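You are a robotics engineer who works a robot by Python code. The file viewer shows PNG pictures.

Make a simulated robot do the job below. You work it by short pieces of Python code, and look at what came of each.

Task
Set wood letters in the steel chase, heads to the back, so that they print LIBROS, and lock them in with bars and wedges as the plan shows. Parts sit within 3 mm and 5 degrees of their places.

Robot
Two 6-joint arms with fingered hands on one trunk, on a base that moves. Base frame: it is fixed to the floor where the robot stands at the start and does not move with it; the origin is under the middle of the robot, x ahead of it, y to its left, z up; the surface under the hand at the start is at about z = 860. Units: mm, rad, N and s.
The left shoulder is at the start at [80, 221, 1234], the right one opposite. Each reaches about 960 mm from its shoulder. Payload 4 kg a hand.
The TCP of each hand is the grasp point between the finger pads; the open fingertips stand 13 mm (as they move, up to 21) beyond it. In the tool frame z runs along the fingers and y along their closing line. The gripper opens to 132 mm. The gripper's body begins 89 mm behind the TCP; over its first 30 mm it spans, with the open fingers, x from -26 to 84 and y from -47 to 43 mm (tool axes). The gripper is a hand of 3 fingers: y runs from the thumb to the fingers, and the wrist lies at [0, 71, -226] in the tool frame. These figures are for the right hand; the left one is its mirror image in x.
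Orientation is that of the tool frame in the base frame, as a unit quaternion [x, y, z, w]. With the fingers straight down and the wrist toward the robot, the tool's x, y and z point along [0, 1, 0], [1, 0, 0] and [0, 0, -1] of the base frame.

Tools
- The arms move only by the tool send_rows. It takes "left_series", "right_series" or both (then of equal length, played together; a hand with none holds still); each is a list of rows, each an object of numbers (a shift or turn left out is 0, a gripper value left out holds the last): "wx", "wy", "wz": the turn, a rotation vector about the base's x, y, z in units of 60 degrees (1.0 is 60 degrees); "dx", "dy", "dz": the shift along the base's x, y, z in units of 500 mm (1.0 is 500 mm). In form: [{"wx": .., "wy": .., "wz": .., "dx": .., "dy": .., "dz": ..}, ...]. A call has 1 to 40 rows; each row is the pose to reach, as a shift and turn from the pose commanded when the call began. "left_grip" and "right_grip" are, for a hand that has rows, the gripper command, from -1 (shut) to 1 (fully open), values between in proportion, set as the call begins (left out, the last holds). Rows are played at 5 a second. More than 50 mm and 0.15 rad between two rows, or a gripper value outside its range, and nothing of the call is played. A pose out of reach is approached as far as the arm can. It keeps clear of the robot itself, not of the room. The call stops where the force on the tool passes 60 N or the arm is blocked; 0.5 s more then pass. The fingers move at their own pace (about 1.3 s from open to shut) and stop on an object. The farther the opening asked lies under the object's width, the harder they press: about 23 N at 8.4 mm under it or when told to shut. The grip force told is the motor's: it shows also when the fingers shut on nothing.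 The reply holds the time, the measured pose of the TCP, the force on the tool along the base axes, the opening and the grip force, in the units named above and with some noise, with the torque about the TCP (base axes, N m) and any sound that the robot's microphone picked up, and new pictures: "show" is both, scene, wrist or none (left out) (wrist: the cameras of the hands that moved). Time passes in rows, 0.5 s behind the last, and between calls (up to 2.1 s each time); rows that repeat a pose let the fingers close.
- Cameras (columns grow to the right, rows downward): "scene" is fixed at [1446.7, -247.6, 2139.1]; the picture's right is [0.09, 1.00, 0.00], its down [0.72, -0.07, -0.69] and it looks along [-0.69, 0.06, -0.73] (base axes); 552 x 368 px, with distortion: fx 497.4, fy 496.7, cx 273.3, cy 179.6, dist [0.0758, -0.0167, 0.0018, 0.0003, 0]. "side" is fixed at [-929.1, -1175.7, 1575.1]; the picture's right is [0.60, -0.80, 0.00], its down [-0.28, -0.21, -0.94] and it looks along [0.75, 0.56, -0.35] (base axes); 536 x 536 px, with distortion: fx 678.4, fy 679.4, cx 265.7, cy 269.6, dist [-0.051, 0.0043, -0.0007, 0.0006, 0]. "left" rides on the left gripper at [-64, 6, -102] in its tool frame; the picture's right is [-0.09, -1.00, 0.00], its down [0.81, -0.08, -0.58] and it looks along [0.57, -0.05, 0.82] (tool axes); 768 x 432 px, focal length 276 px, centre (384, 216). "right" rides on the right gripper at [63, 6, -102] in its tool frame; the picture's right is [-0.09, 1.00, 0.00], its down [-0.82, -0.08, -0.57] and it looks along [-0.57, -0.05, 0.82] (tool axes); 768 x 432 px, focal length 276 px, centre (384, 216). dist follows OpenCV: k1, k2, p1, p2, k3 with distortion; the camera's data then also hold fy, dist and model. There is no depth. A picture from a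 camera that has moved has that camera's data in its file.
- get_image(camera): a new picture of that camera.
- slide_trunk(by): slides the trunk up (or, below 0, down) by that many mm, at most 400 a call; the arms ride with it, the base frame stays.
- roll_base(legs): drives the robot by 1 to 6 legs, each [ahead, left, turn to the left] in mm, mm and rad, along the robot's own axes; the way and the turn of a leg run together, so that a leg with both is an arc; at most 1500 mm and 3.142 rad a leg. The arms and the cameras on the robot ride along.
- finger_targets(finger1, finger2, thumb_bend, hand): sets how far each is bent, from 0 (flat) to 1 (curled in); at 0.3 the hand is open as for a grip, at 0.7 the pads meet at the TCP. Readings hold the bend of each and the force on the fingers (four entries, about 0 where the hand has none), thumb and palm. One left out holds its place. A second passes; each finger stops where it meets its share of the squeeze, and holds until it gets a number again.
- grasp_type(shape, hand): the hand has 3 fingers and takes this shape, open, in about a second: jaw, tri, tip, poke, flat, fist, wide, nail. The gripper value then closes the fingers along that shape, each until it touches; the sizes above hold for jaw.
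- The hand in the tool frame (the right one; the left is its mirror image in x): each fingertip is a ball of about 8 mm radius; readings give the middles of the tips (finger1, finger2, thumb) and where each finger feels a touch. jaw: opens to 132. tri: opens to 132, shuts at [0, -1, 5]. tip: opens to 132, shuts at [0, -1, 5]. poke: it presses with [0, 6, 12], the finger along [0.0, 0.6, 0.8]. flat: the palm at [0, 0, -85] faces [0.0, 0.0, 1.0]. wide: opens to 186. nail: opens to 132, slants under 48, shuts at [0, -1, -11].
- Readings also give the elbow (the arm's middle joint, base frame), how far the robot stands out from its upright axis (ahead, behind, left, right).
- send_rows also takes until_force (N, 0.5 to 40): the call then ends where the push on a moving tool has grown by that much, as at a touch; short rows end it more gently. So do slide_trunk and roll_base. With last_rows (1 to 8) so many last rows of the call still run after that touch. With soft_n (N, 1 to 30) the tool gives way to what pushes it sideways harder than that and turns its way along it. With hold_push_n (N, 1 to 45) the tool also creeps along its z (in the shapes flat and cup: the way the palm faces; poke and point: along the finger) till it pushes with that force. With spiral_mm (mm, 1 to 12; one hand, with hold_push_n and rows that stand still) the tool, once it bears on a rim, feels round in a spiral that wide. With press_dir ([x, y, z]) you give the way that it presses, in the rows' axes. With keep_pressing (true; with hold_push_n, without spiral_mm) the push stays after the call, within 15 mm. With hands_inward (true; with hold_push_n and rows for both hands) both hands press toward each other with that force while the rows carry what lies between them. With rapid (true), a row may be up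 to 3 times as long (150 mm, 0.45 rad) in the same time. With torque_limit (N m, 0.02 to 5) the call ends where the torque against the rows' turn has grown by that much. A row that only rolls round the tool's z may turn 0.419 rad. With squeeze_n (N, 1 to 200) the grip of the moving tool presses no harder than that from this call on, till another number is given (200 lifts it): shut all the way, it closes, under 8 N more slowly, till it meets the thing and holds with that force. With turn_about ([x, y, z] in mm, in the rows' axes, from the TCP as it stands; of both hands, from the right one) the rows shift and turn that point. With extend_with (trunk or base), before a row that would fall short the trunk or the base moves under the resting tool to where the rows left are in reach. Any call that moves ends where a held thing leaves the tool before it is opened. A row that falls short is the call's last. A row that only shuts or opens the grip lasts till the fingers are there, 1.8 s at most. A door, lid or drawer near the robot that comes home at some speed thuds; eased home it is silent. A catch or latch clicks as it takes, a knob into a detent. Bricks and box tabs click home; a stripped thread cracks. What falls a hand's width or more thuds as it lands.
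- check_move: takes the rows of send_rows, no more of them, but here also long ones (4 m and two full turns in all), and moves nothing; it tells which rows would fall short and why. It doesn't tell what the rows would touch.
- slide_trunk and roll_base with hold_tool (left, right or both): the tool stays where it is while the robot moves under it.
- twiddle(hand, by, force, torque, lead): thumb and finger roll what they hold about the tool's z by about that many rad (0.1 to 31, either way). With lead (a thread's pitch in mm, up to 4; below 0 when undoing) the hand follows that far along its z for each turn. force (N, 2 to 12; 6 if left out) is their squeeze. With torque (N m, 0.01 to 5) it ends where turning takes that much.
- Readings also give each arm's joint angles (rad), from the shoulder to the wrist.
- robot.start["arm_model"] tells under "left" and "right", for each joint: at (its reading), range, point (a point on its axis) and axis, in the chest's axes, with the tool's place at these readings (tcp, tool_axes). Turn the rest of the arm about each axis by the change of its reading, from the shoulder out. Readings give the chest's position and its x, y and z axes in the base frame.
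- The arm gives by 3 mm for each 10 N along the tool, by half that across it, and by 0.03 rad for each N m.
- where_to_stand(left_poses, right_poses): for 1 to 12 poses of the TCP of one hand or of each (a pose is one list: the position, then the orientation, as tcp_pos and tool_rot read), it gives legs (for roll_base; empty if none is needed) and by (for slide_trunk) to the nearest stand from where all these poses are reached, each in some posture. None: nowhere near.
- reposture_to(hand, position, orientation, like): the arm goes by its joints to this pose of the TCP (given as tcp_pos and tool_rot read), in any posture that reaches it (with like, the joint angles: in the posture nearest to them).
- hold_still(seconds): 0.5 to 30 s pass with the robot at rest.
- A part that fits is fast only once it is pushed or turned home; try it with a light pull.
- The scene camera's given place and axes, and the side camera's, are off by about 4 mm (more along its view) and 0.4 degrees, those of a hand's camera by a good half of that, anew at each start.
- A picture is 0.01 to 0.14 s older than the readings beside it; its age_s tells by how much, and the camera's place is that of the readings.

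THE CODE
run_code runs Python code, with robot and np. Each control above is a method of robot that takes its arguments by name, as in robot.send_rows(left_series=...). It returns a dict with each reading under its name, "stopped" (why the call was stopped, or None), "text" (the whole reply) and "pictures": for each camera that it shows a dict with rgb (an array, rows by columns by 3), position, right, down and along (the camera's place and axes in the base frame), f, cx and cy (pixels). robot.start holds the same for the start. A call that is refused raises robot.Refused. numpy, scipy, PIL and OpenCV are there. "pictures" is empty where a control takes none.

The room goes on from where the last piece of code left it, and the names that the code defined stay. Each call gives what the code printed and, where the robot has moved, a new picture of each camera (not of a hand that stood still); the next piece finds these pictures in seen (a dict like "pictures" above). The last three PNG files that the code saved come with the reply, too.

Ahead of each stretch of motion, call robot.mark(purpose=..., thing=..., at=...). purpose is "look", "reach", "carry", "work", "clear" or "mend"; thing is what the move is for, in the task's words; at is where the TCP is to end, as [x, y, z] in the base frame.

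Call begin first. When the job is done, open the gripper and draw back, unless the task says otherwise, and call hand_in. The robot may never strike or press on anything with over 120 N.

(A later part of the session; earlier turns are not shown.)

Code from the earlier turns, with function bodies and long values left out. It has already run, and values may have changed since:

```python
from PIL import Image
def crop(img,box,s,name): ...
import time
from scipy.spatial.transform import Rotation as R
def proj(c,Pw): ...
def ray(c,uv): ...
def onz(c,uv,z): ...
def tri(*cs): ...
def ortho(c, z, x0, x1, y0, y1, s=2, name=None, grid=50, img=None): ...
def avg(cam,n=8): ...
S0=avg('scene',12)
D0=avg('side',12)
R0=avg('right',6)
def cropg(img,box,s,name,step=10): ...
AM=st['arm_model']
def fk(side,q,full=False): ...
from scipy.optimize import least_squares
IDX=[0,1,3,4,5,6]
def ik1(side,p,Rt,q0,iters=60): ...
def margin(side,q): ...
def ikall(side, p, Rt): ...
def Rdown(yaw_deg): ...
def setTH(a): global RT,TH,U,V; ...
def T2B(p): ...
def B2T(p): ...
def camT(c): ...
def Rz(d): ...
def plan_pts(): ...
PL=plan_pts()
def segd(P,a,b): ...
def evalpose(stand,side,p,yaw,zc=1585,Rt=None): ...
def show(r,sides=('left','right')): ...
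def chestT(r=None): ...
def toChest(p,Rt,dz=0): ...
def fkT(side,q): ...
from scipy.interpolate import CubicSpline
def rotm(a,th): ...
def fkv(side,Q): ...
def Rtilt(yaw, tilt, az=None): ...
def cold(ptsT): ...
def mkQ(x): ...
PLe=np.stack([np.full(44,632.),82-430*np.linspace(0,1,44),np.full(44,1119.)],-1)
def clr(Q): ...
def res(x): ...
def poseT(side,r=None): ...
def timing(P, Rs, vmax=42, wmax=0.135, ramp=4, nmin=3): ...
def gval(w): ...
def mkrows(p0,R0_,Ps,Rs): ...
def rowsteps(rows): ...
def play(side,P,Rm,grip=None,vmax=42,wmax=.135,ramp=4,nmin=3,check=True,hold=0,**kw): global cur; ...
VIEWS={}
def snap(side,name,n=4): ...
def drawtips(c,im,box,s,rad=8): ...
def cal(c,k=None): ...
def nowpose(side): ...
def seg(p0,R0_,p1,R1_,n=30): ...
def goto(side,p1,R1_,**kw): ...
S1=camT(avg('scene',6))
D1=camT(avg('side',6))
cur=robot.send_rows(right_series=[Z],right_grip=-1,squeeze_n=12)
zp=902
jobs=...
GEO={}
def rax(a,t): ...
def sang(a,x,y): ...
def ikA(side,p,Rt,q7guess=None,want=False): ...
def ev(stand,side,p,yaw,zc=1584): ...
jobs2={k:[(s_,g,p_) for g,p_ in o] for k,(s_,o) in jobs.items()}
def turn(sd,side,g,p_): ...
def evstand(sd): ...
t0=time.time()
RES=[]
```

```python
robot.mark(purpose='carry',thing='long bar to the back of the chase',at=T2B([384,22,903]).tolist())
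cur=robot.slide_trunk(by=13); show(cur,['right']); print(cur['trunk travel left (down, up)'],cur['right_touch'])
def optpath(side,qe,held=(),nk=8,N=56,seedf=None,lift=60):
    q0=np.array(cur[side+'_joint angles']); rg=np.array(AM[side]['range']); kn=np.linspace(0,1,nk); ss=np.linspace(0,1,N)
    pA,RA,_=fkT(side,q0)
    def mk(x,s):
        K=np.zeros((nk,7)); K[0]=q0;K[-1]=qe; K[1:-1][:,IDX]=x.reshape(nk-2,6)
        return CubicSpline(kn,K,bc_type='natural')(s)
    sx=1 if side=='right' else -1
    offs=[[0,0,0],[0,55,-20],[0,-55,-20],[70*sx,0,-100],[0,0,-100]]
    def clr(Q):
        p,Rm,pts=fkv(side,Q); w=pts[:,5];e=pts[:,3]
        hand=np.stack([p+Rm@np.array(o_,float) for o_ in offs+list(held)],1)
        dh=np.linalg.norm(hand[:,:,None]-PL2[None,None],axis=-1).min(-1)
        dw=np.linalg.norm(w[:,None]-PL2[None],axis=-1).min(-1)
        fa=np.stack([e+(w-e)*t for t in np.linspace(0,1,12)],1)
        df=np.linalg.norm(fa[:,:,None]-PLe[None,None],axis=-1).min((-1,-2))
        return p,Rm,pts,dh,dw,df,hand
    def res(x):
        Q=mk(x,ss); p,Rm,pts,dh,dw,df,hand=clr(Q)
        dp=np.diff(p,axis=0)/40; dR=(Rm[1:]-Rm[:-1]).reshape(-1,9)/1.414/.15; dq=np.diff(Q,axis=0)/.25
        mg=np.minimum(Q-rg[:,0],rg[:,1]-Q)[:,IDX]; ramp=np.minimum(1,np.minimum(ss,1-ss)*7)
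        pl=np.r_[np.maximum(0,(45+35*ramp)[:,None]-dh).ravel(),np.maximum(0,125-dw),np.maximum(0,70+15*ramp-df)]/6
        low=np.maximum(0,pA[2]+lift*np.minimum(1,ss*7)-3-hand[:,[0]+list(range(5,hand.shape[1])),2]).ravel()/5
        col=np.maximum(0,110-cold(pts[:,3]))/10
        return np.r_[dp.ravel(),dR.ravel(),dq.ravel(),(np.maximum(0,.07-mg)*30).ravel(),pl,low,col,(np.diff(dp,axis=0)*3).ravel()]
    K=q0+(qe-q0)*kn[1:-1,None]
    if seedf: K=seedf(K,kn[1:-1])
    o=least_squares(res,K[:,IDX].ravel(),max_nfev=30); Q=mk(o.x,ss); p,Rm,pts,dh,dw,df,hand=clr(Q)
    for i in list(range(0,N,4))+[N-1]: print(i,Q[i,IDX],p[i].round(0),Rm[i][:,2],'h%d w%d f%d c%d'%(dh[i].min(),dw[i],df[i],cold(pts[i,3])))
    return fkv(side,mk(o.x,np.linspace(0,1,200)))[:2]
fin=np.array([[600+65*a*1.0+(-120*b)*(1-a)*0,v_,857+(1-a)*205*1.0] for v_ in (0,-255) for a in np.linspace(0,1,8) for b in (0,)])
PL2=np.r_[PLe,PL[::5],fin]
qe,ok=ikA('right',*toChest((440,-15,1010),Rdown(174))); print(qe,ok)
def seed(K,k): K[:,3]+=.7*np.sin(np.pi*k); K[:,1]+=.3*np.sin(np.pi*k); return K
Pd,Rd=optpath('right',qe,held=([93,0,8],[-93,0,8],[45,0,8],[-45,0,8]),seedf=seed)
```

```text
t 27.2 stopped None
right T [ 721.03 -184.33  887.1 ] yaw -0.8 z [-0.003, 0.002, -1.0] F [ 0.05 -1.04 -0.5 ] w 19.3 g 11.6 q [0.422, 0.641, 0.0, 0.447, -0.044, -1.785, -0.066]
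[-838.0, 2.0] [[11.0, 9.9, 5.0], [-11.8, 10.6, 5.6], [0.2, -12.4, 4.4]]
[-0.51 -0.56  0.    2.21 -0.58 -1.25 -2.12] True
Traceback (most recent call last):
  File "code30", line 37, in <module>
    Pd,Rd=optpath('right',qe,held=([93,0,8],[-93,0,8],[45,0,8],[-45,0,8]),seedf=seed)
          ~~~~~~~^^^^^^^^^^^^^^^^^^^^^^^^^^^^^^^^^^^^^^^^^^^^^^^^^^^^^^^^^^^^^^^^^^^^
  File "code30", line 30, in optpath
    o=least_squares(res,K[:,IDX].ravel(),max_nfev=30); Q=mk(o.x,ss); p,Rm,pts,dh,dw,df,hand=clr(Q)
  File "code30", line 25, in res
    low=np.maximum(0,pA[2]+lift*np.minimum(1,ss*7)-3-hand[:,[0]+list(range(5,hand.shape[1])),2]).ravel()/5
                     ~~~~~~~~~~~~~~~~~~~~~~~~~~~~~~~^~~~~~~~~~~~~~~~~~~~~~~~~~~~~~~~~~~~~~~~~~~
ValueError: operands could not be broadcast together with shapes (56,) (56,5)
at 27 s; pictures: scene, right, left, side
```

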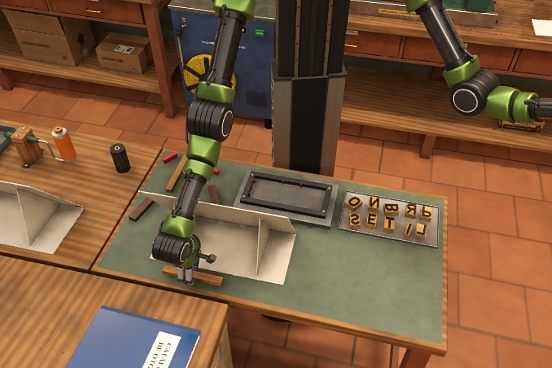

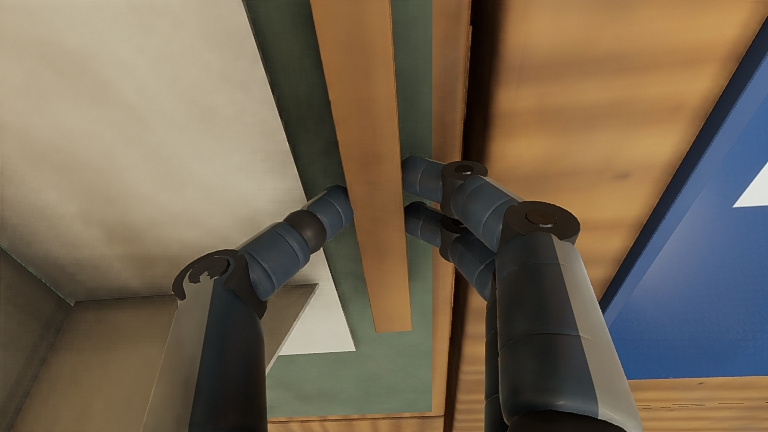

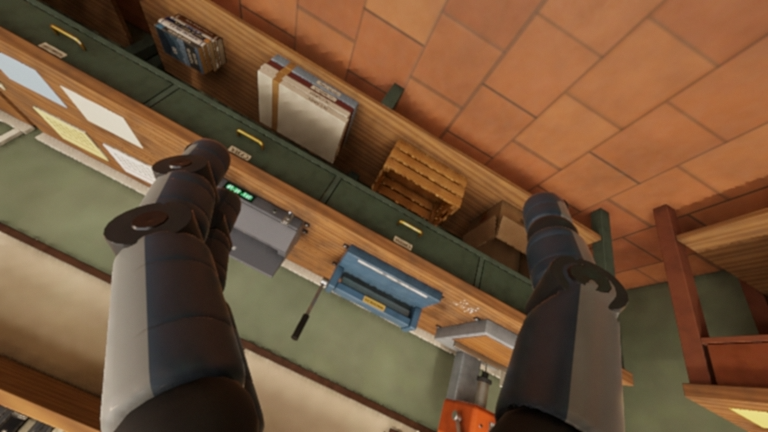

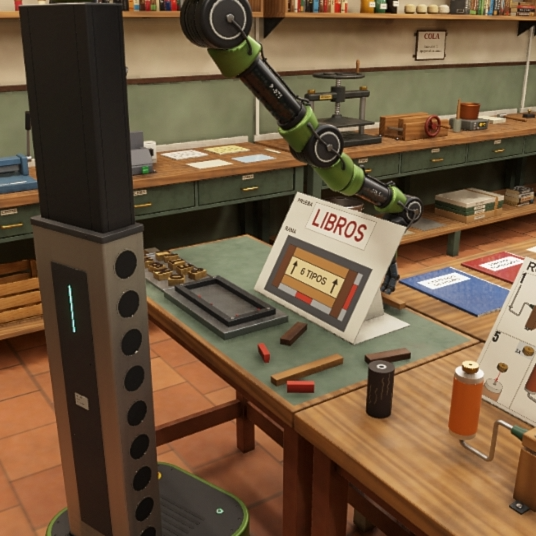

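```python
c4=snap('right','lb4')
def optpath(side,qe,held=(),nk=8,N=56,seedf=None,lift=60):
    q0=np.array(cur[side+'_joint angles']); rg=np.array(AM[side]['range']); kn=np.linspace(0,1,nk); ss=np.linspace(0,1,N)
    pA,RA,_=fkT(side,q0)
    def mk(x,s):
        K=np.zeros((nk,7)); K[0]=q0;K[-1]=qe; K[1:-1][:,IDX]=x.reshape(nk-2,6)
        return CubicSpline(kn,K,bc_type='natural')(s)
    sx=1 if side=='right' else -1
    offs=[[0,0,0],[0,55,-20],[0,-55,-20],[70*sx,0,-100],[0,0,-100]]
    def clr(Q):
        p,Rm,pts=fkv(side,Q); w=pts[:,5];e=pts[:,3]
        hand=np.stack([p+Rm@np.array(o_,float) for o_ in offs+list(held)],1)
        dh=np.linalg.norm(hand[:,:,None]-PL2[None,None],axis=-1).min(-1)
        dw=np.linalg.norm(w[:,None]-PL2[None],axis=-1).min(-1)
        fa=np.stack([e+(w-e)*t for t in np.linspace(0,1,12)],1)
        df=np.linalg.norm(fa[:,:,None]-PLe[None,None],axis=-1).min((-1,-2))
        return p,Rm,pts,dh,dw,df,hand
    def res(x):
        Q=mk(x,ss); p,Rm,pts,dh,dw,df,hand=clr(Q)
        dp=np.diff(p,axis=0)/40; dR=(Rm[1:]-Rm[:-1]).reshape(-1,9)/1.414/.15; dq=np.diff(Q,axis=0)/.25
        mg=np.minimum(Q-rg[:,0],rg[:,1]-Q)[:,IDX]; ramp=np.minimum(1,np.minimum(ss,1-ss)*7)
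        pl=np.r_[np.maximum(0,(45+35*ramp)[:,None]-dh).ravel(),np.maximum(0,125-dw),np.maximum(0,70+15*ramp-df)]/6
        low=np.maximum(0,(pA[2]+lift*np.minimum(1,ss*7)-8)[:,None]-hand[:,[0]+list(range(5,hand.shape[1])),2]).ravel()/5
        col=np.maximum(0,110-cold(pts[:,3]))/10
        return np.r_[dp.ravel(),dR.ravel(),dq.ravel(),(np.maximum(0,.07-mg)*30).ravel(),pl,low,col,(np.diff(dp,axis=0)*3).ravel()]
    K=q0+(qe-q0)*kn[1:-1,None]
    if seedf: K=seedf(K,kn[1:-1])
    o=least_squares(res,K[:,IDX].ravel(),max_nfev=40); Q=mk(o.x,ss); p,Rm,pts,dh,dw,df,hand=clr(Q)
    for i in list(range(0,N,3))+[N-1]: print(i,Q[i,IDX],p[i].round(0),Rm[i][:,2],'h%d w%d f%d c%d'%(dh[i].min(),dw[i],df[i],cold(pts[i,3])))
    return fkv(side,mk(o.x,np.linspace(0,1,200)))[:2]
def seed(K,k):
    via=[((790,-170,1020),Rtilt(10,40,0)),((780,-150,1180),Rtilt(60,60,0)),((640,-100,1240),Rtilt(130,45,0)),((500,-50,1150),Rtilt(165,15,0))]
    Qv=[np.array(cur['right_joint angles'])]+[ikA('right',*toChest(*v_))[0] for v_ in via]+[qe]
    print(np.array(Qv)); return CubicSpline(np.linspace(0,1,6),np.array(Qv),bc_type='natural')(k)
Pd,Rd=optpath('right',qe,held=([93,0,8],[-93,0,8],[45,0,8],[-45,0,8]),seedf=seed)
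```

```text
[[ 0.42  0.64  0.    0.45 -0.04 -1.78 -0.07]
 [ 0.37  0.17  0.    1.55 -0.11 -1.71 -0.19]
 [ 0.19 -0.02  0.    2.04 -0.68 -1.48 -0.71]
 [-0.11 -0.35  0.    2.48 -1.02 -1.24 -1.7 ]
 [-0.39 -0.55  0.    2.54 -0.73 -1.36 -2.21]
 [-0.51 -0.56  0.    2.21 -0.58 -1.25 -2.12]]
0 [ 0.42  0.64  0.45 -0.04 -1.78 -0.07] [ 720. -185.  889.] [-0.  0. -1.] h62 w158 f85 c421
3 [ 0.38  0.58  0.65 -0.14 -1.85 -0.21] [ 746. -177.  914.] [ 0.07 -0.   -1.  ] h83 w170 f96 c404
6 [ 0.34  0.53  0.85 -0.24 -1.9  -0.35] [ 766. -167.  944.] [ 0.13 -0.01 -0.99] h102 w179 f106 c385
9 [ 0.3   0.47  1.05 -0.34 -1.93 -0.5 ] [ 780. -156.  977.] [ 0.2  -0.   -0.98] h106 w186 f117 c366
12 [ 0.26  0.41  1.24 -0.42 -1.94 -0.67] [ 789. -145. 1013.] [ 0.27  0.02 -0.96] h88 w194 f132 c347
15 [ 0.23  0.37  1.42 -0.5  -1.93 -0.84] [ 795. -133. 1054.] [ 0.33  0.04 -0.94] h79 w210 f151 c332
18 [ 0.2   0.35  1.57 -0.57 -1.93 -1.01] [ 799. -121. 1099.] [ 0.38  0.06 -0.92] h89 w235 f173 c324
21 [ 0.17  0.34  1.7  -0.62 -1.93 -1.18] [ 799. -107. 1145.] [ 0.41  0.09 -0.91] h90 w264 f196 c320
24 [ 0.14  0.33  1.84 -0.66 -1.93 -1.36] [ 790.  -93. 1187.] [ 0.42  0.12 -0.9 ] h81 w293 f216 c315
27 [ 0.1   0.3   1.98 -0.69 -1.94 -1.53] [ 769.  -79. 1222.] [ 0.42  0.14 -0.89] h79 w317 f233 c305
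30 [ 0.05  0.25  2.12 -0.71 -1.93 -1.69] [ 737.  -64. 1243.] [ 0.42  0.16 -0.9 ] h80 w332 f251 c286
33 [-0.01  0.16  2.25 -0.71 -1.89 -1.81] [ 698.  -50. 1245.] [ 0.4   0.17 -0.9 ] h79 w335 f272 c253
36 [-0.08  0.04  2.36 -0.7  -1.83 -1.89] [ 654.  -37. 1233.] [ 0.37  0.18 -0.91] h84 w332 f296 c210
39 [-0.15 -0.11  2.44 -0.68 -1.76 -1.94] [ 608.  -25. 1213.] [ 0.33  0.19 -0.93] h87 w330 f317 c168
42 [-0.24 -0.25  2.49 -0.66 -1.67 -1.98] [ 565.  -17. 1188.] [ 0.27  0.19 -0.94] h84 w330 f329 c141
45 [-0.32 -0.37  2.49 -0.64 -1.57 -2.01] [ 526.  -11. 1158.] [ 0.21  0.18 -0.96] h79 w328 f328 c138
48 [-0.39 -0.46  2.45 -0.62 -1.48 -2.04] [ 495.   -8. 1122.] [ 0.14  0.14 -0.98] h93 w319 f319 c152
51 [-0.44 -0.52  2.36 -0.6  -1.38 -2.07] [ 471.   -8. 1077.] [ 0.08  0.09 -0.99] h85 w304 f304 c167
54 [-0.5  -0.55  2.25 -0.59 -1.28 -2.1 ] [ 448.  -12. 1027.] [ 0.02  0.02 -1.  ] h77 w289 f289 c179
55 [-0.51 -0.56  2.21 -0.58 -1.25 -2.12] [ 440.  -15. 1010.] [ 0.  0. -1.] h76 w285 f287 c183
at 27 s; pictures: none, as the robot has not moved
```

```python
def blend(side,P,Rm):
    p0,R0_=poseT(side); s=np.linspace(1,0,len(P))
    w=R.from_matrix(R0_@Rm[0].T).as_rotvec()
    return P+np.outer(s,p0-P[0]), R.from_rotvec(np.outer(s,w)).as_matrix()@Rm
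r_=play('right',*blend('right',Pd,Rd),vmax=40,wmax=.125)
if r_ is not None and r_['stopped'] is None and cur['right_gripper_width']>15:
    c5=snap('right','lb5')
    cur=robot.roll_base(legs=[[-70,22,0.103]]); show(cur); print(cur['robot x, y, heading'],cur['chest position'])
    c6=snap('right','lb6')
```

```text
30 rows t 34.4 stopped None
right T [ 437.35  -16.49 1011.8 ] yaw 173.6 z [-0.004, 0.001, -1.0] F [ 0.48 -0.47 -0.6 ] w 19.3 g 11.9 q [-0.51, -0.565, 0.0, 2.218, -0.579, -1.258, -2.117]
t 36.3 stopped None
left T [ 222.21  885.01 1197.7 ] yaw 21.4 z [0.155, 0.454, -0.878] F [-0.26  0.44 -0.3 ] w 131.9 g 0.0 q [0.712, 0.654, 0.0, 1.354, -0.532, -2.019, -0.822]
right T [ 369.86   14.65 1010.  ] yaw 179.7 z [-0.007, -0.003, -1.0] F [-0.16  0.16  0.1 ] w 19.3 g 11.8 q [-0.508, -0.564, 0.0, 2.217, -0.579, -1.258, -2.119]
[40.6, 24.2, 0.105] [44.7, 25.6, 1585.1]
at 36 s; pictures: scene, right, left, side
```

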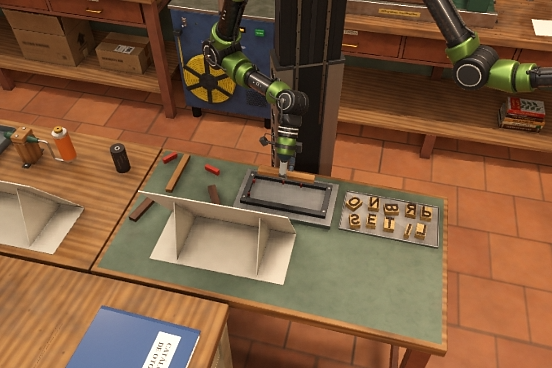

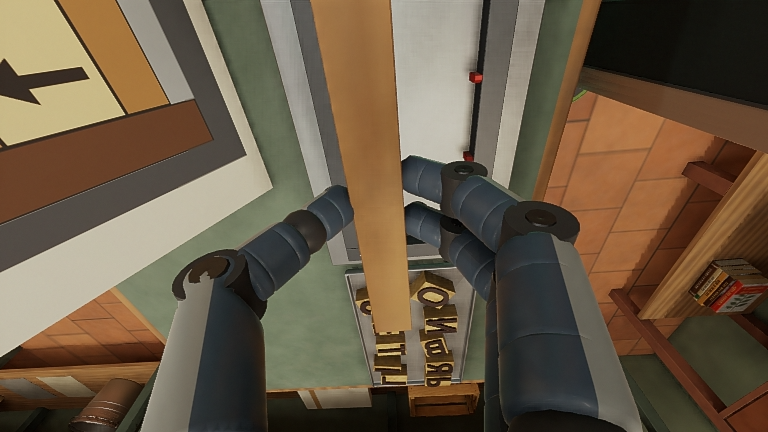

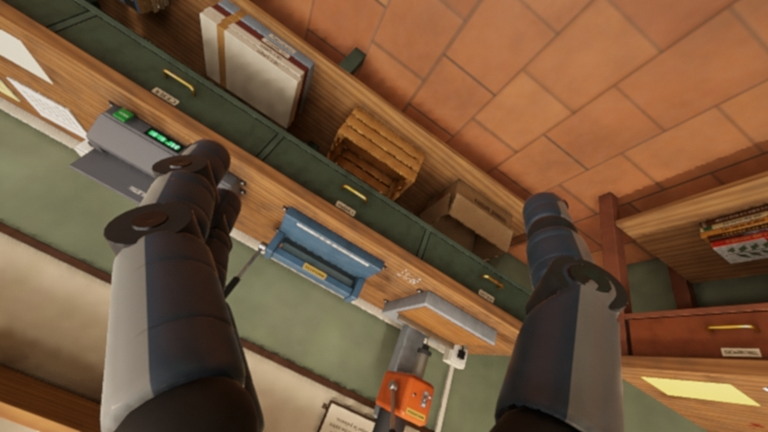

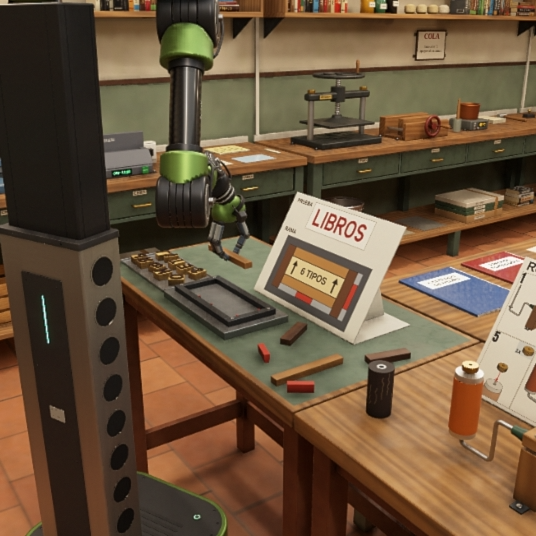

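```python
for k in (c4,c5,c6): print(k['Rt'].T@(k['position']-k['tcp']), R.from_matrix(k['Rt'].T@np.array([k['right'],k['down'],k['along']]).T).as_rotvec(degrees=True))
cropg(c5['rgb'],(300,0,660,300),4,'a.png',step=20)
cropg(c6['rgb'],(240,0,600,300),4,'b.png',step=20)
a=ortho(cal(c5),890,250,460,-100,200,3.3,None,grid=20); b=ortho(cal(c6),890,250,460,-100,200,3.3,None,grid=20)
Image.fromarray(np.r_[a,b]).save('c.png')
```

```text
[  64.63    4.91 -102.97] [-26.54 -29.14  92.05]
[  62.17    5.6  -102.7 ] [-26.57 -28.94  92.01]
[  62.3     4.85 -103.01] [-26.58 -29.23  91.99]
at 36 s; pictures: a.png, b.png, c.png
```

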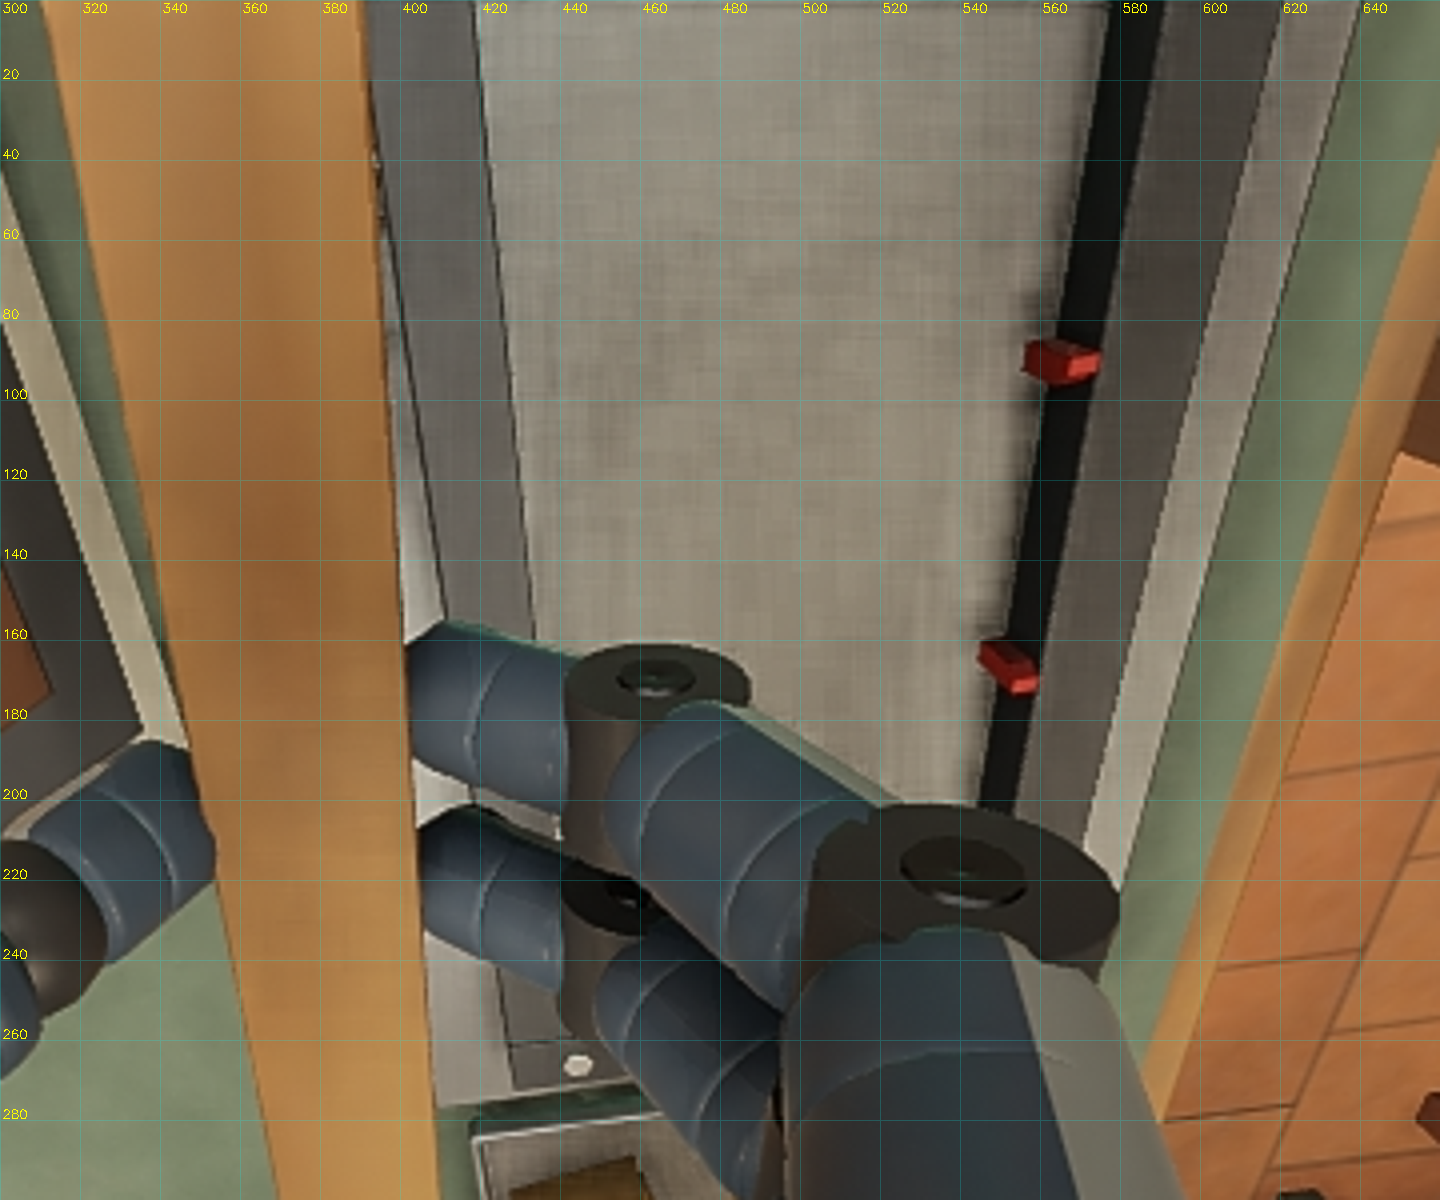

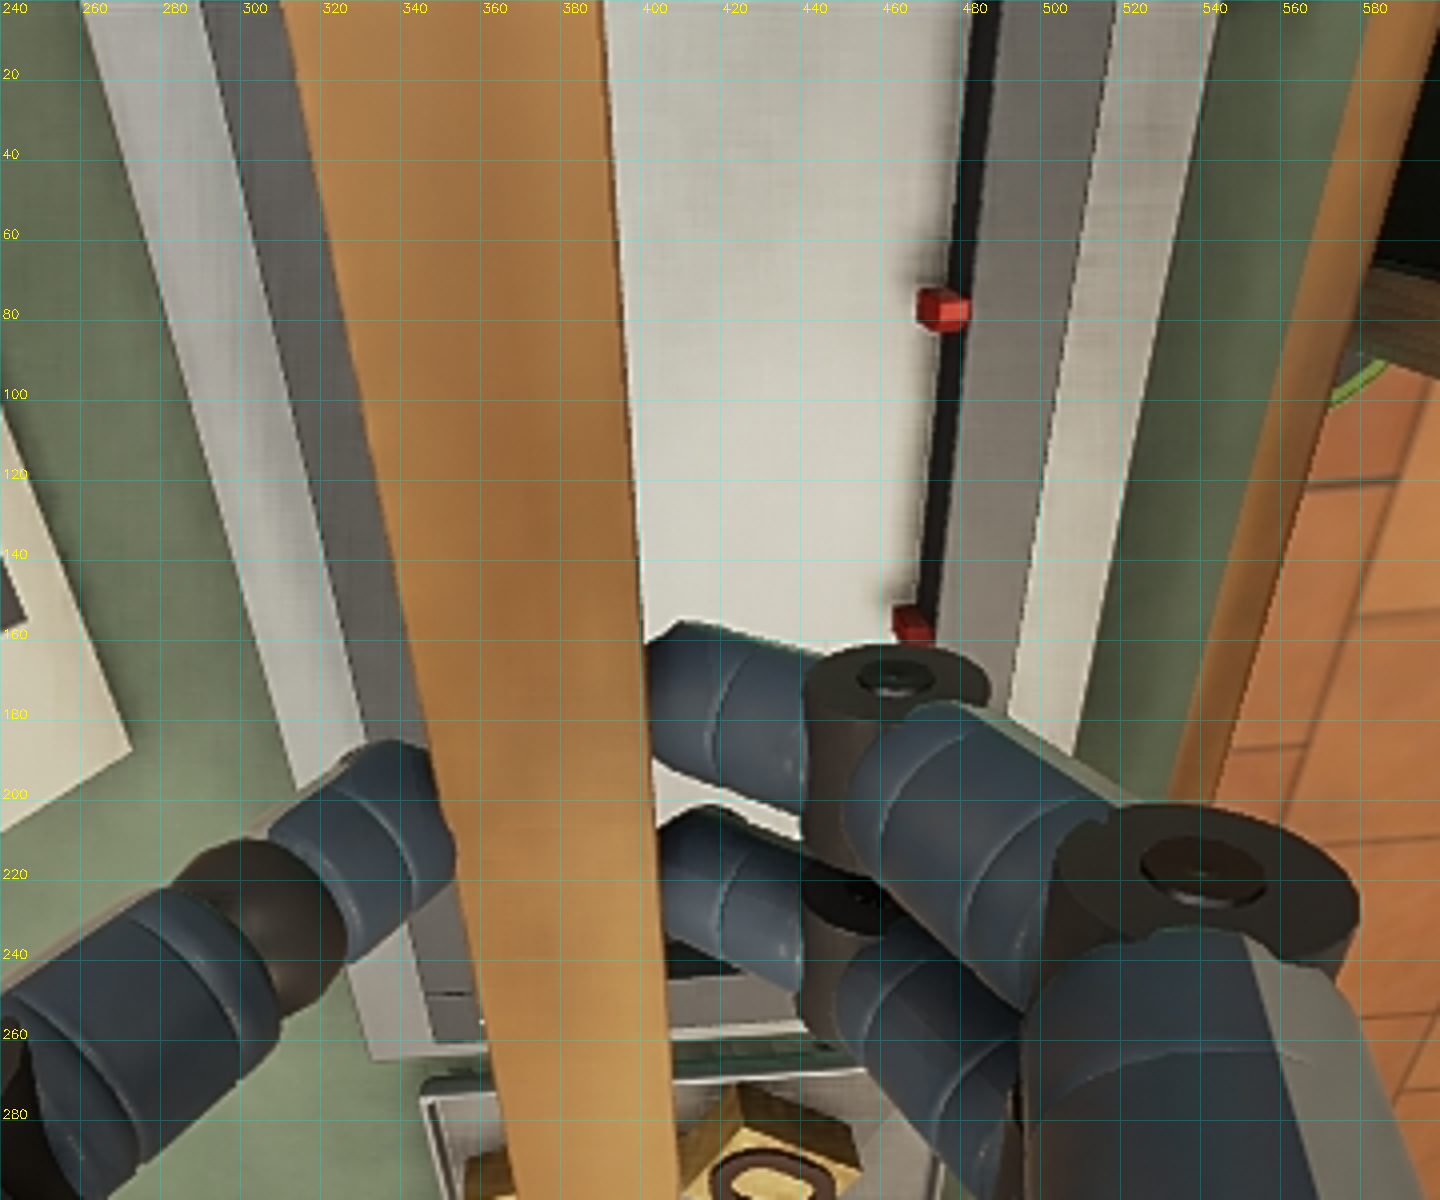

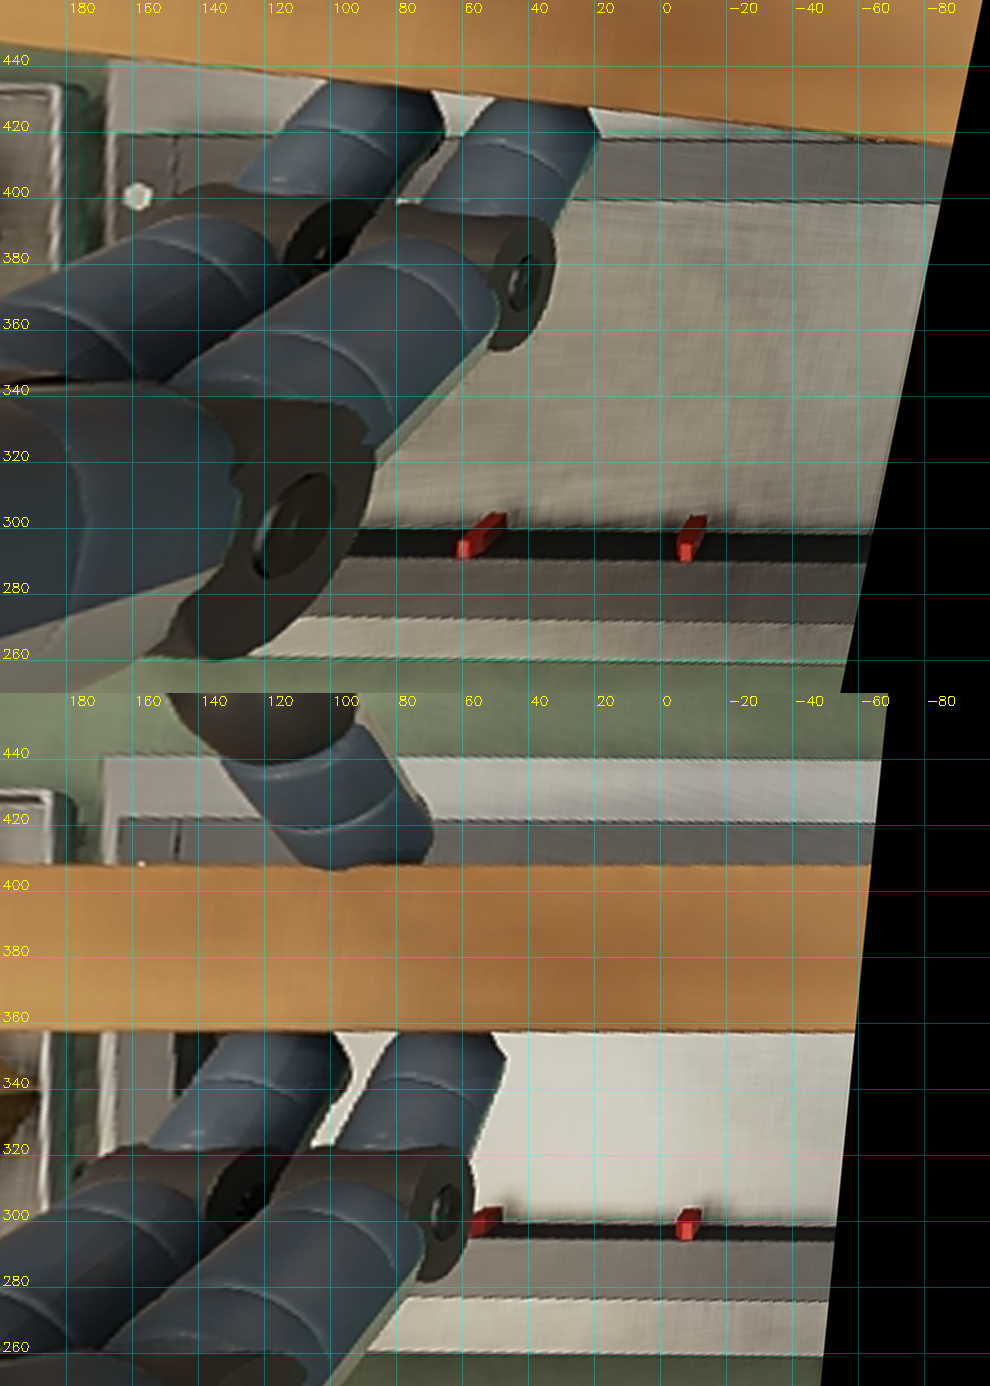

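```python
Qf=Rz(.55); setTH(-19.75)
for k in list(VIEWS.values())+[S1,D1]:
    for a in ('position','right','down','along','tcp'):
        if a in k: k[a]=Qf@k[a]
    if 'Rt' in k: k['Rt']=Qf@k['Rt']
S0T=camT(S0); D0T=camT(D0); R0T=camT(R0); R0T['side']='right'
PL=PL@Qf.T; PL2=PL2@Qf.T; PLe=PLe@Qf.T
goto('right',(387,17,926),Rdown(180),vmax=22,ramp=3)
c7=snap('right','lb7')
print(c7['Rt'].T@(c7['position']-c7['tcp']))
cropg(c7['rgb'],(220,0,620,360),3.6,'a.png',step=20)
ortho(cal(c7),896,270,450,-60,200,5,'b.png',grid=10)
```

```text
7 rows t 38.0 stopped None
right T [387.53  17.06 927.6 ] yaw -179.6 z [-0.001, -0.002, -1.0] F [-0.7   0.17 -0.6 ] w 19.3 g 12.2 q [-0.438, -0.508, 0.0, 1.939, -0.616, -1.033, -2.044]
[  63.52    8.15 -101.99]
at 38 s; pictures: scene, right, side, a.png, b.png
```

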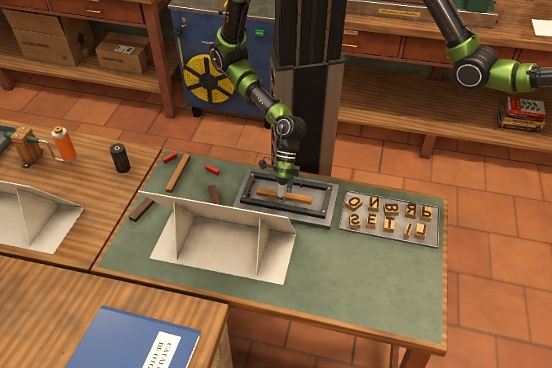

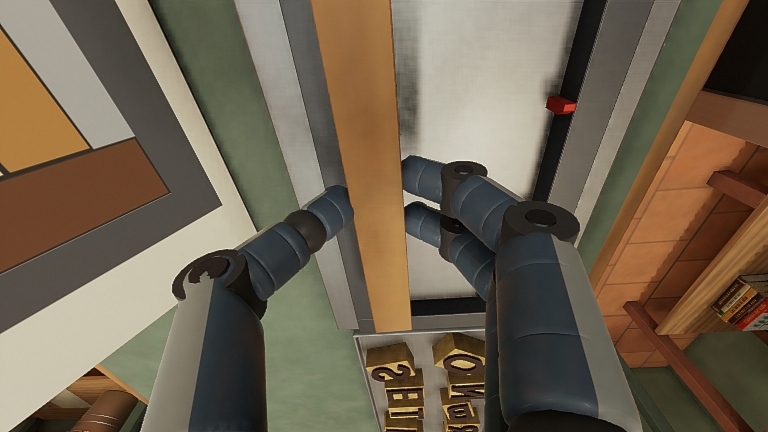

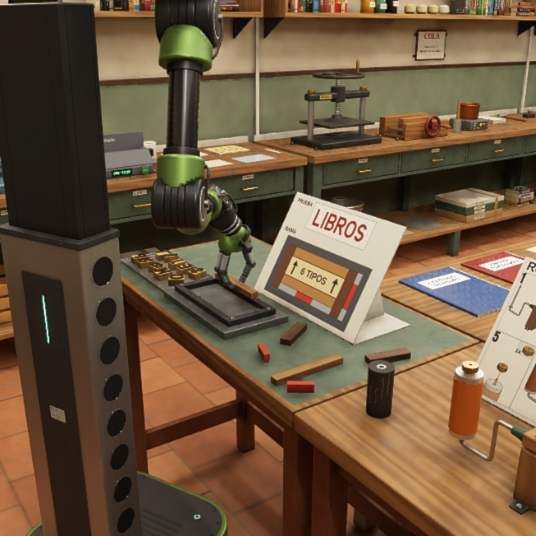

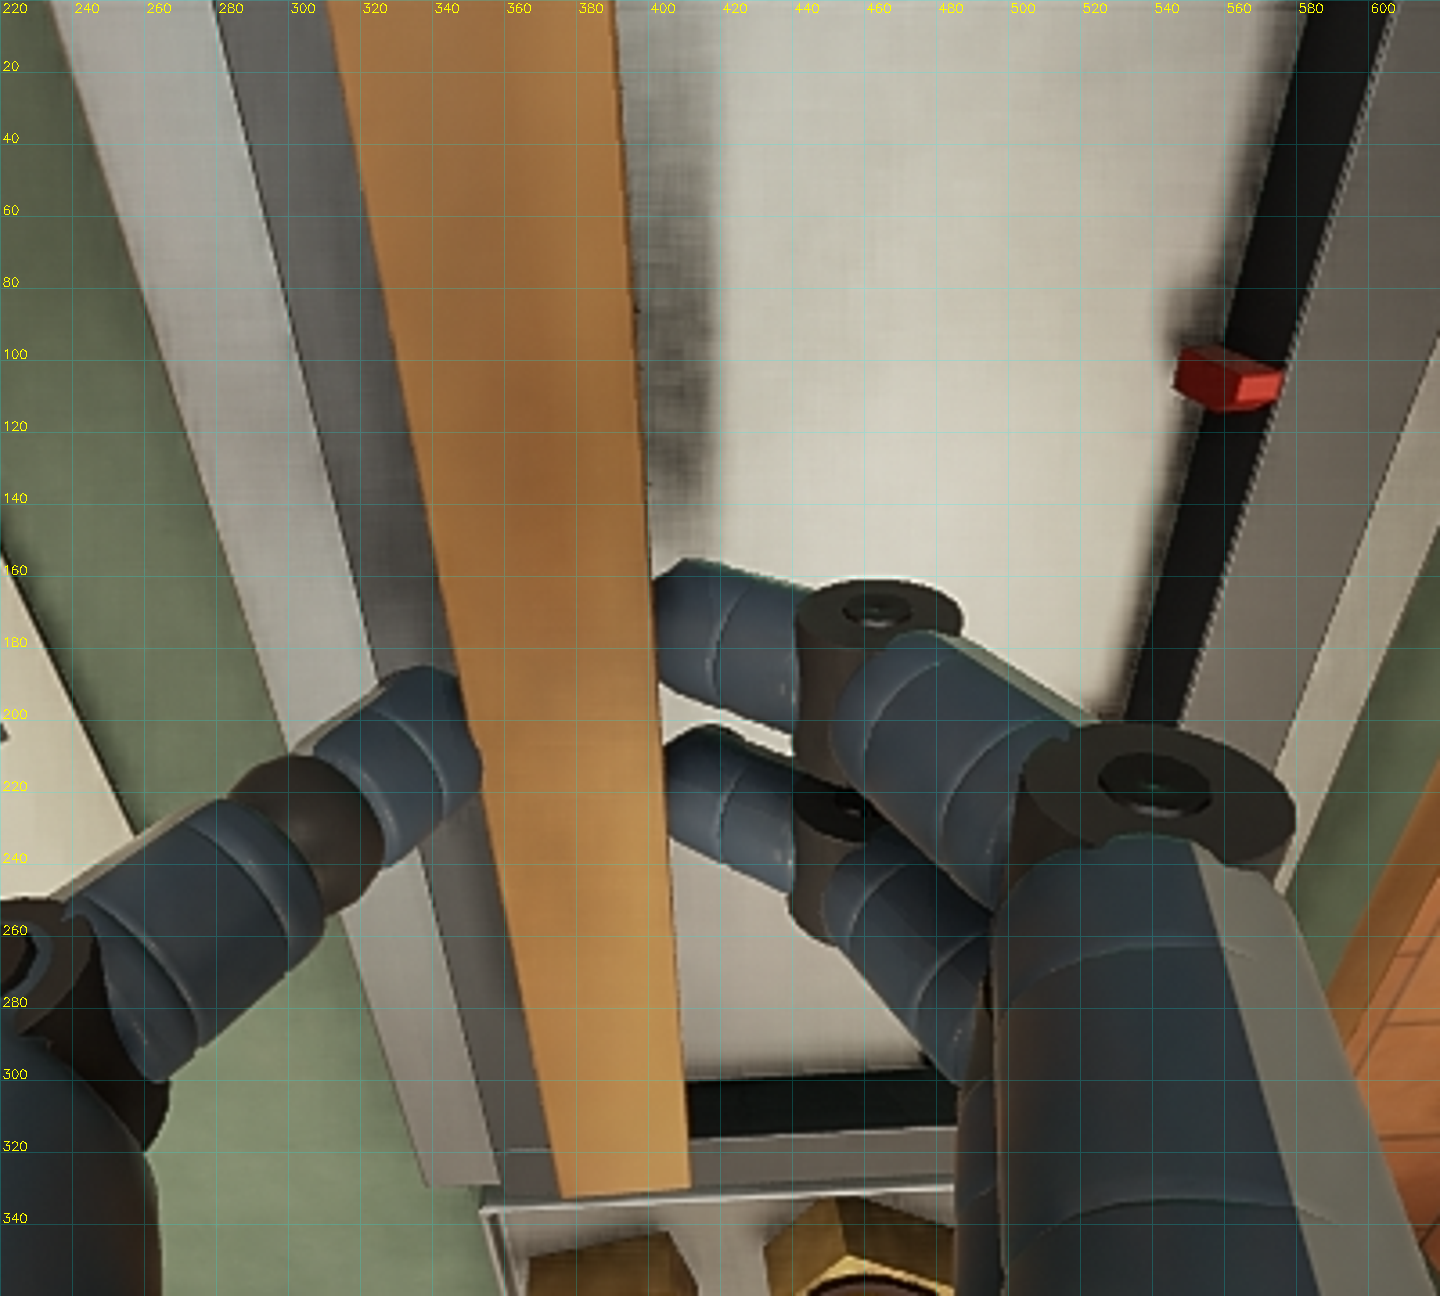

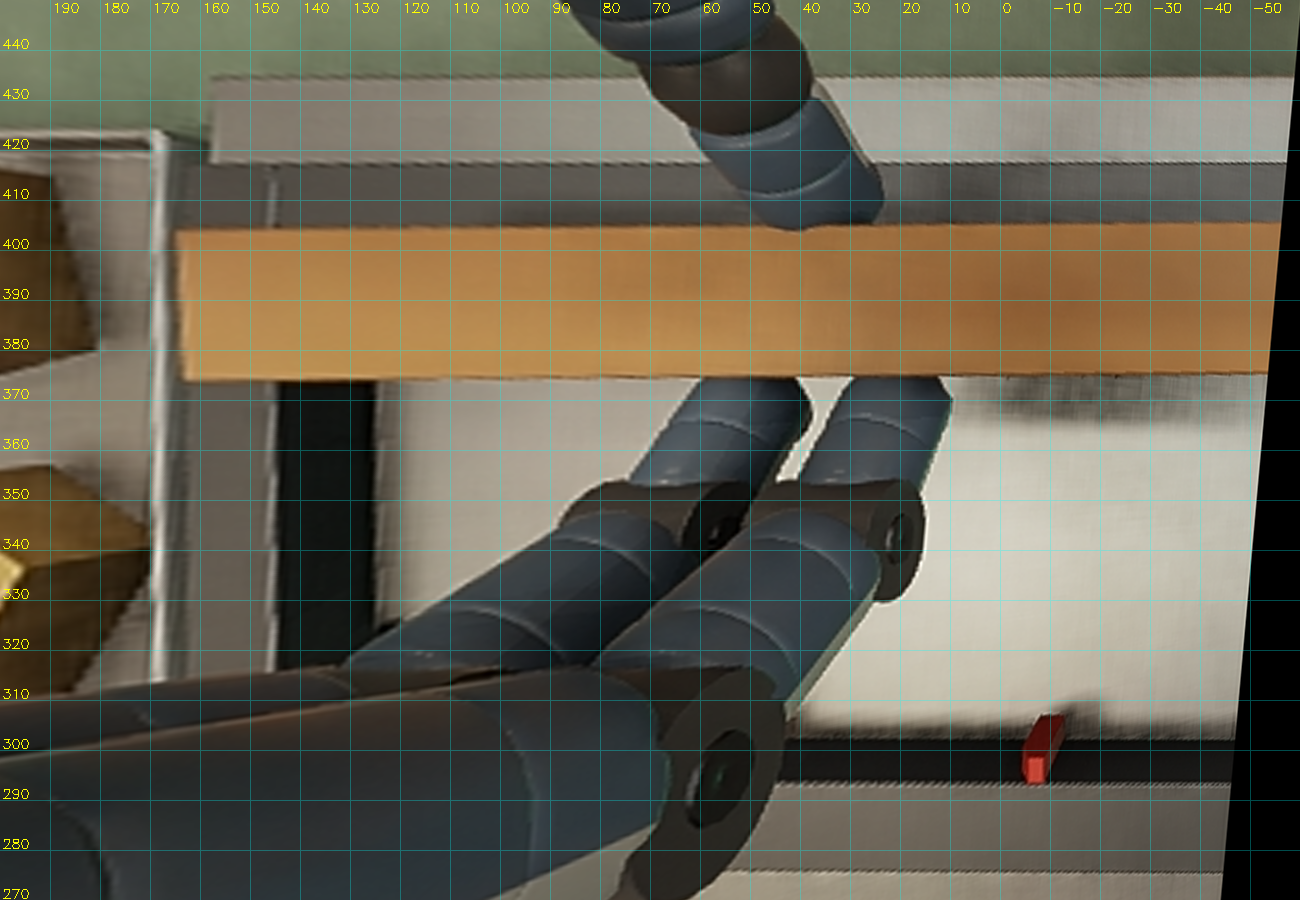

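```python
def bez(pts,n=60):
    pts=np.array(pts,float); s=np.linspace(0,1,n)[:,None,None]; A=np.broadcast_to(pts,(n,)+pts.shape).copy()
    while A.shape[1]>1: A=A[:,:-1]*(1-s)+A[:,1:]*s
    return A[:,0]
def rots(R0_,R1_,s): return R.from_rotvec(np.outer(s,R.from_matrix(R1_@R0_.T).as_rotvec())).as_matrix()@R0_
def sst(x): x=np.clip(x,0,1); return x*x*(3-2*x)
robot.mark(purpose='carry',thing='long bar to the back of the chase',at=T2B([355,21.2,894]).tolist())
p0,R0_=poseT('right'); s=np.linspace(0,1,60)
P_=bez([p0,(355,21.2,922),(355,21.2,915),(355,21.2,890)])
play('right',P_,rots(R0_,Rdown(180),sst(s*1.6)),vmax=5,ramp=2,until_force=2.0)
print(cur['text'])
c8=snap('right','lb8'); print(c8['Rt'].T@(c8['position']-c8['tcp']))
ortho(cal(c8),896,270,450,-60,200,5,'b.png',grid=10)
```

```text
14 rows t 41.4 stopped stopped in row 14 (right hand): the force on the tool changed by as much as was asked; the commanded pose now lies on the row's line, as far along as the tool got
right T [354.73  21.11 894.8 ] yaw 179.8 z [-0.002, 0.004, -1.0] F [ 0.03  0.22 -0.8 ] w 19.7 g 11.6 q [-0.6, -0.522, 0.0, 1.845, -0.696, -1.047, -1.813]
  >> stopped in row 14 (right hand): the force on the tool changed by as much as was asked; the commanded pose now lies on the row's line, as far along as the tool got
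time: 41.4
left_tcp_pos: [499.5, 762.4, 1198.1]
left_tool_rot: [0.649, 0.72, 0.246, -0.018]
left_wrist_force: [1.1, 0.0, 0.1]
left_wrist_torque: [-0.04, -0.01, 0.0]
left_gripper_width: 131.9
left_grip_force: 0.0
left_shape: jaw
left_bend: [0.3, 0.3, 0.3]
left_finger forces: [0.0, 0.1, 0.0, 0.1, 0.0, 0.0]
left_fingertips: [[-12.2, 73.2, 5.1], [11.7, 74.2, 5.5], [-0.2, -75.1, 3.7]]
left_joint angles: [0.714, 0.654, 0.0, 1.354, -0.532, -2.019, -0.824]
left_elbow: [275.7, 439.4, 1310.7]
right_tcp_pos: [341.0, -100.0, 894.8]
right_tool_rot: [-0.574, 0.819, 0.002, 0.001]
right_wrist_force: [0.1, 0.2, -0.8]
right_wrist_torque: [0.01, 0.02, 0.01]
right_gripper_width: 19.7
right_grip_force: 11.6
right_shape: jaw
right_bend: [0.66, 0.65, 0.63]
right_finger forces: [6.1, 5.8, 0.0, 0.1, 11.8, 0.0]
right_fingertips: [[12.1, 16.6, 4.2], [-12.0, 15.5, 5.0], [0.2, -17.4, 3.2]]
right_touch: [[11.3, 10.2, 4.7], [-11.7, 10.7, 4.7], [0.5, -12.0, 3.4]]
right_joint angles: [-0.6, -0.522, 0.0, 1.845, -0.696, -1.047, -1.813]
right_elbow: [25.1, -288.5, 1239.8]
right joints allow a turn about the tool's z of: [1.571, -0.524]
trunk travel left (down, up): [-838.0, 2.0]
robot x, y, heading: [40.8, 24.1, 0.105]
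stands out: [616.0, 290.0, 706.0, 381.0]
chest position: [43.2, 26.1, 1583.5]
chest axes: [[0.9945, 0.1045, -0.0019], [-0.1045, 0.9945, -0.0009], [0.0018, 0.0011, 1.0]]
stopped in row 14 (right hand): the force on the tool changed by as much as was asked; the commanded pose now lies on the row's line, as far along as the tool got
[  63.3     6.88 -102.24]
at 41 s; pictures: scene, right, side, b.png
```

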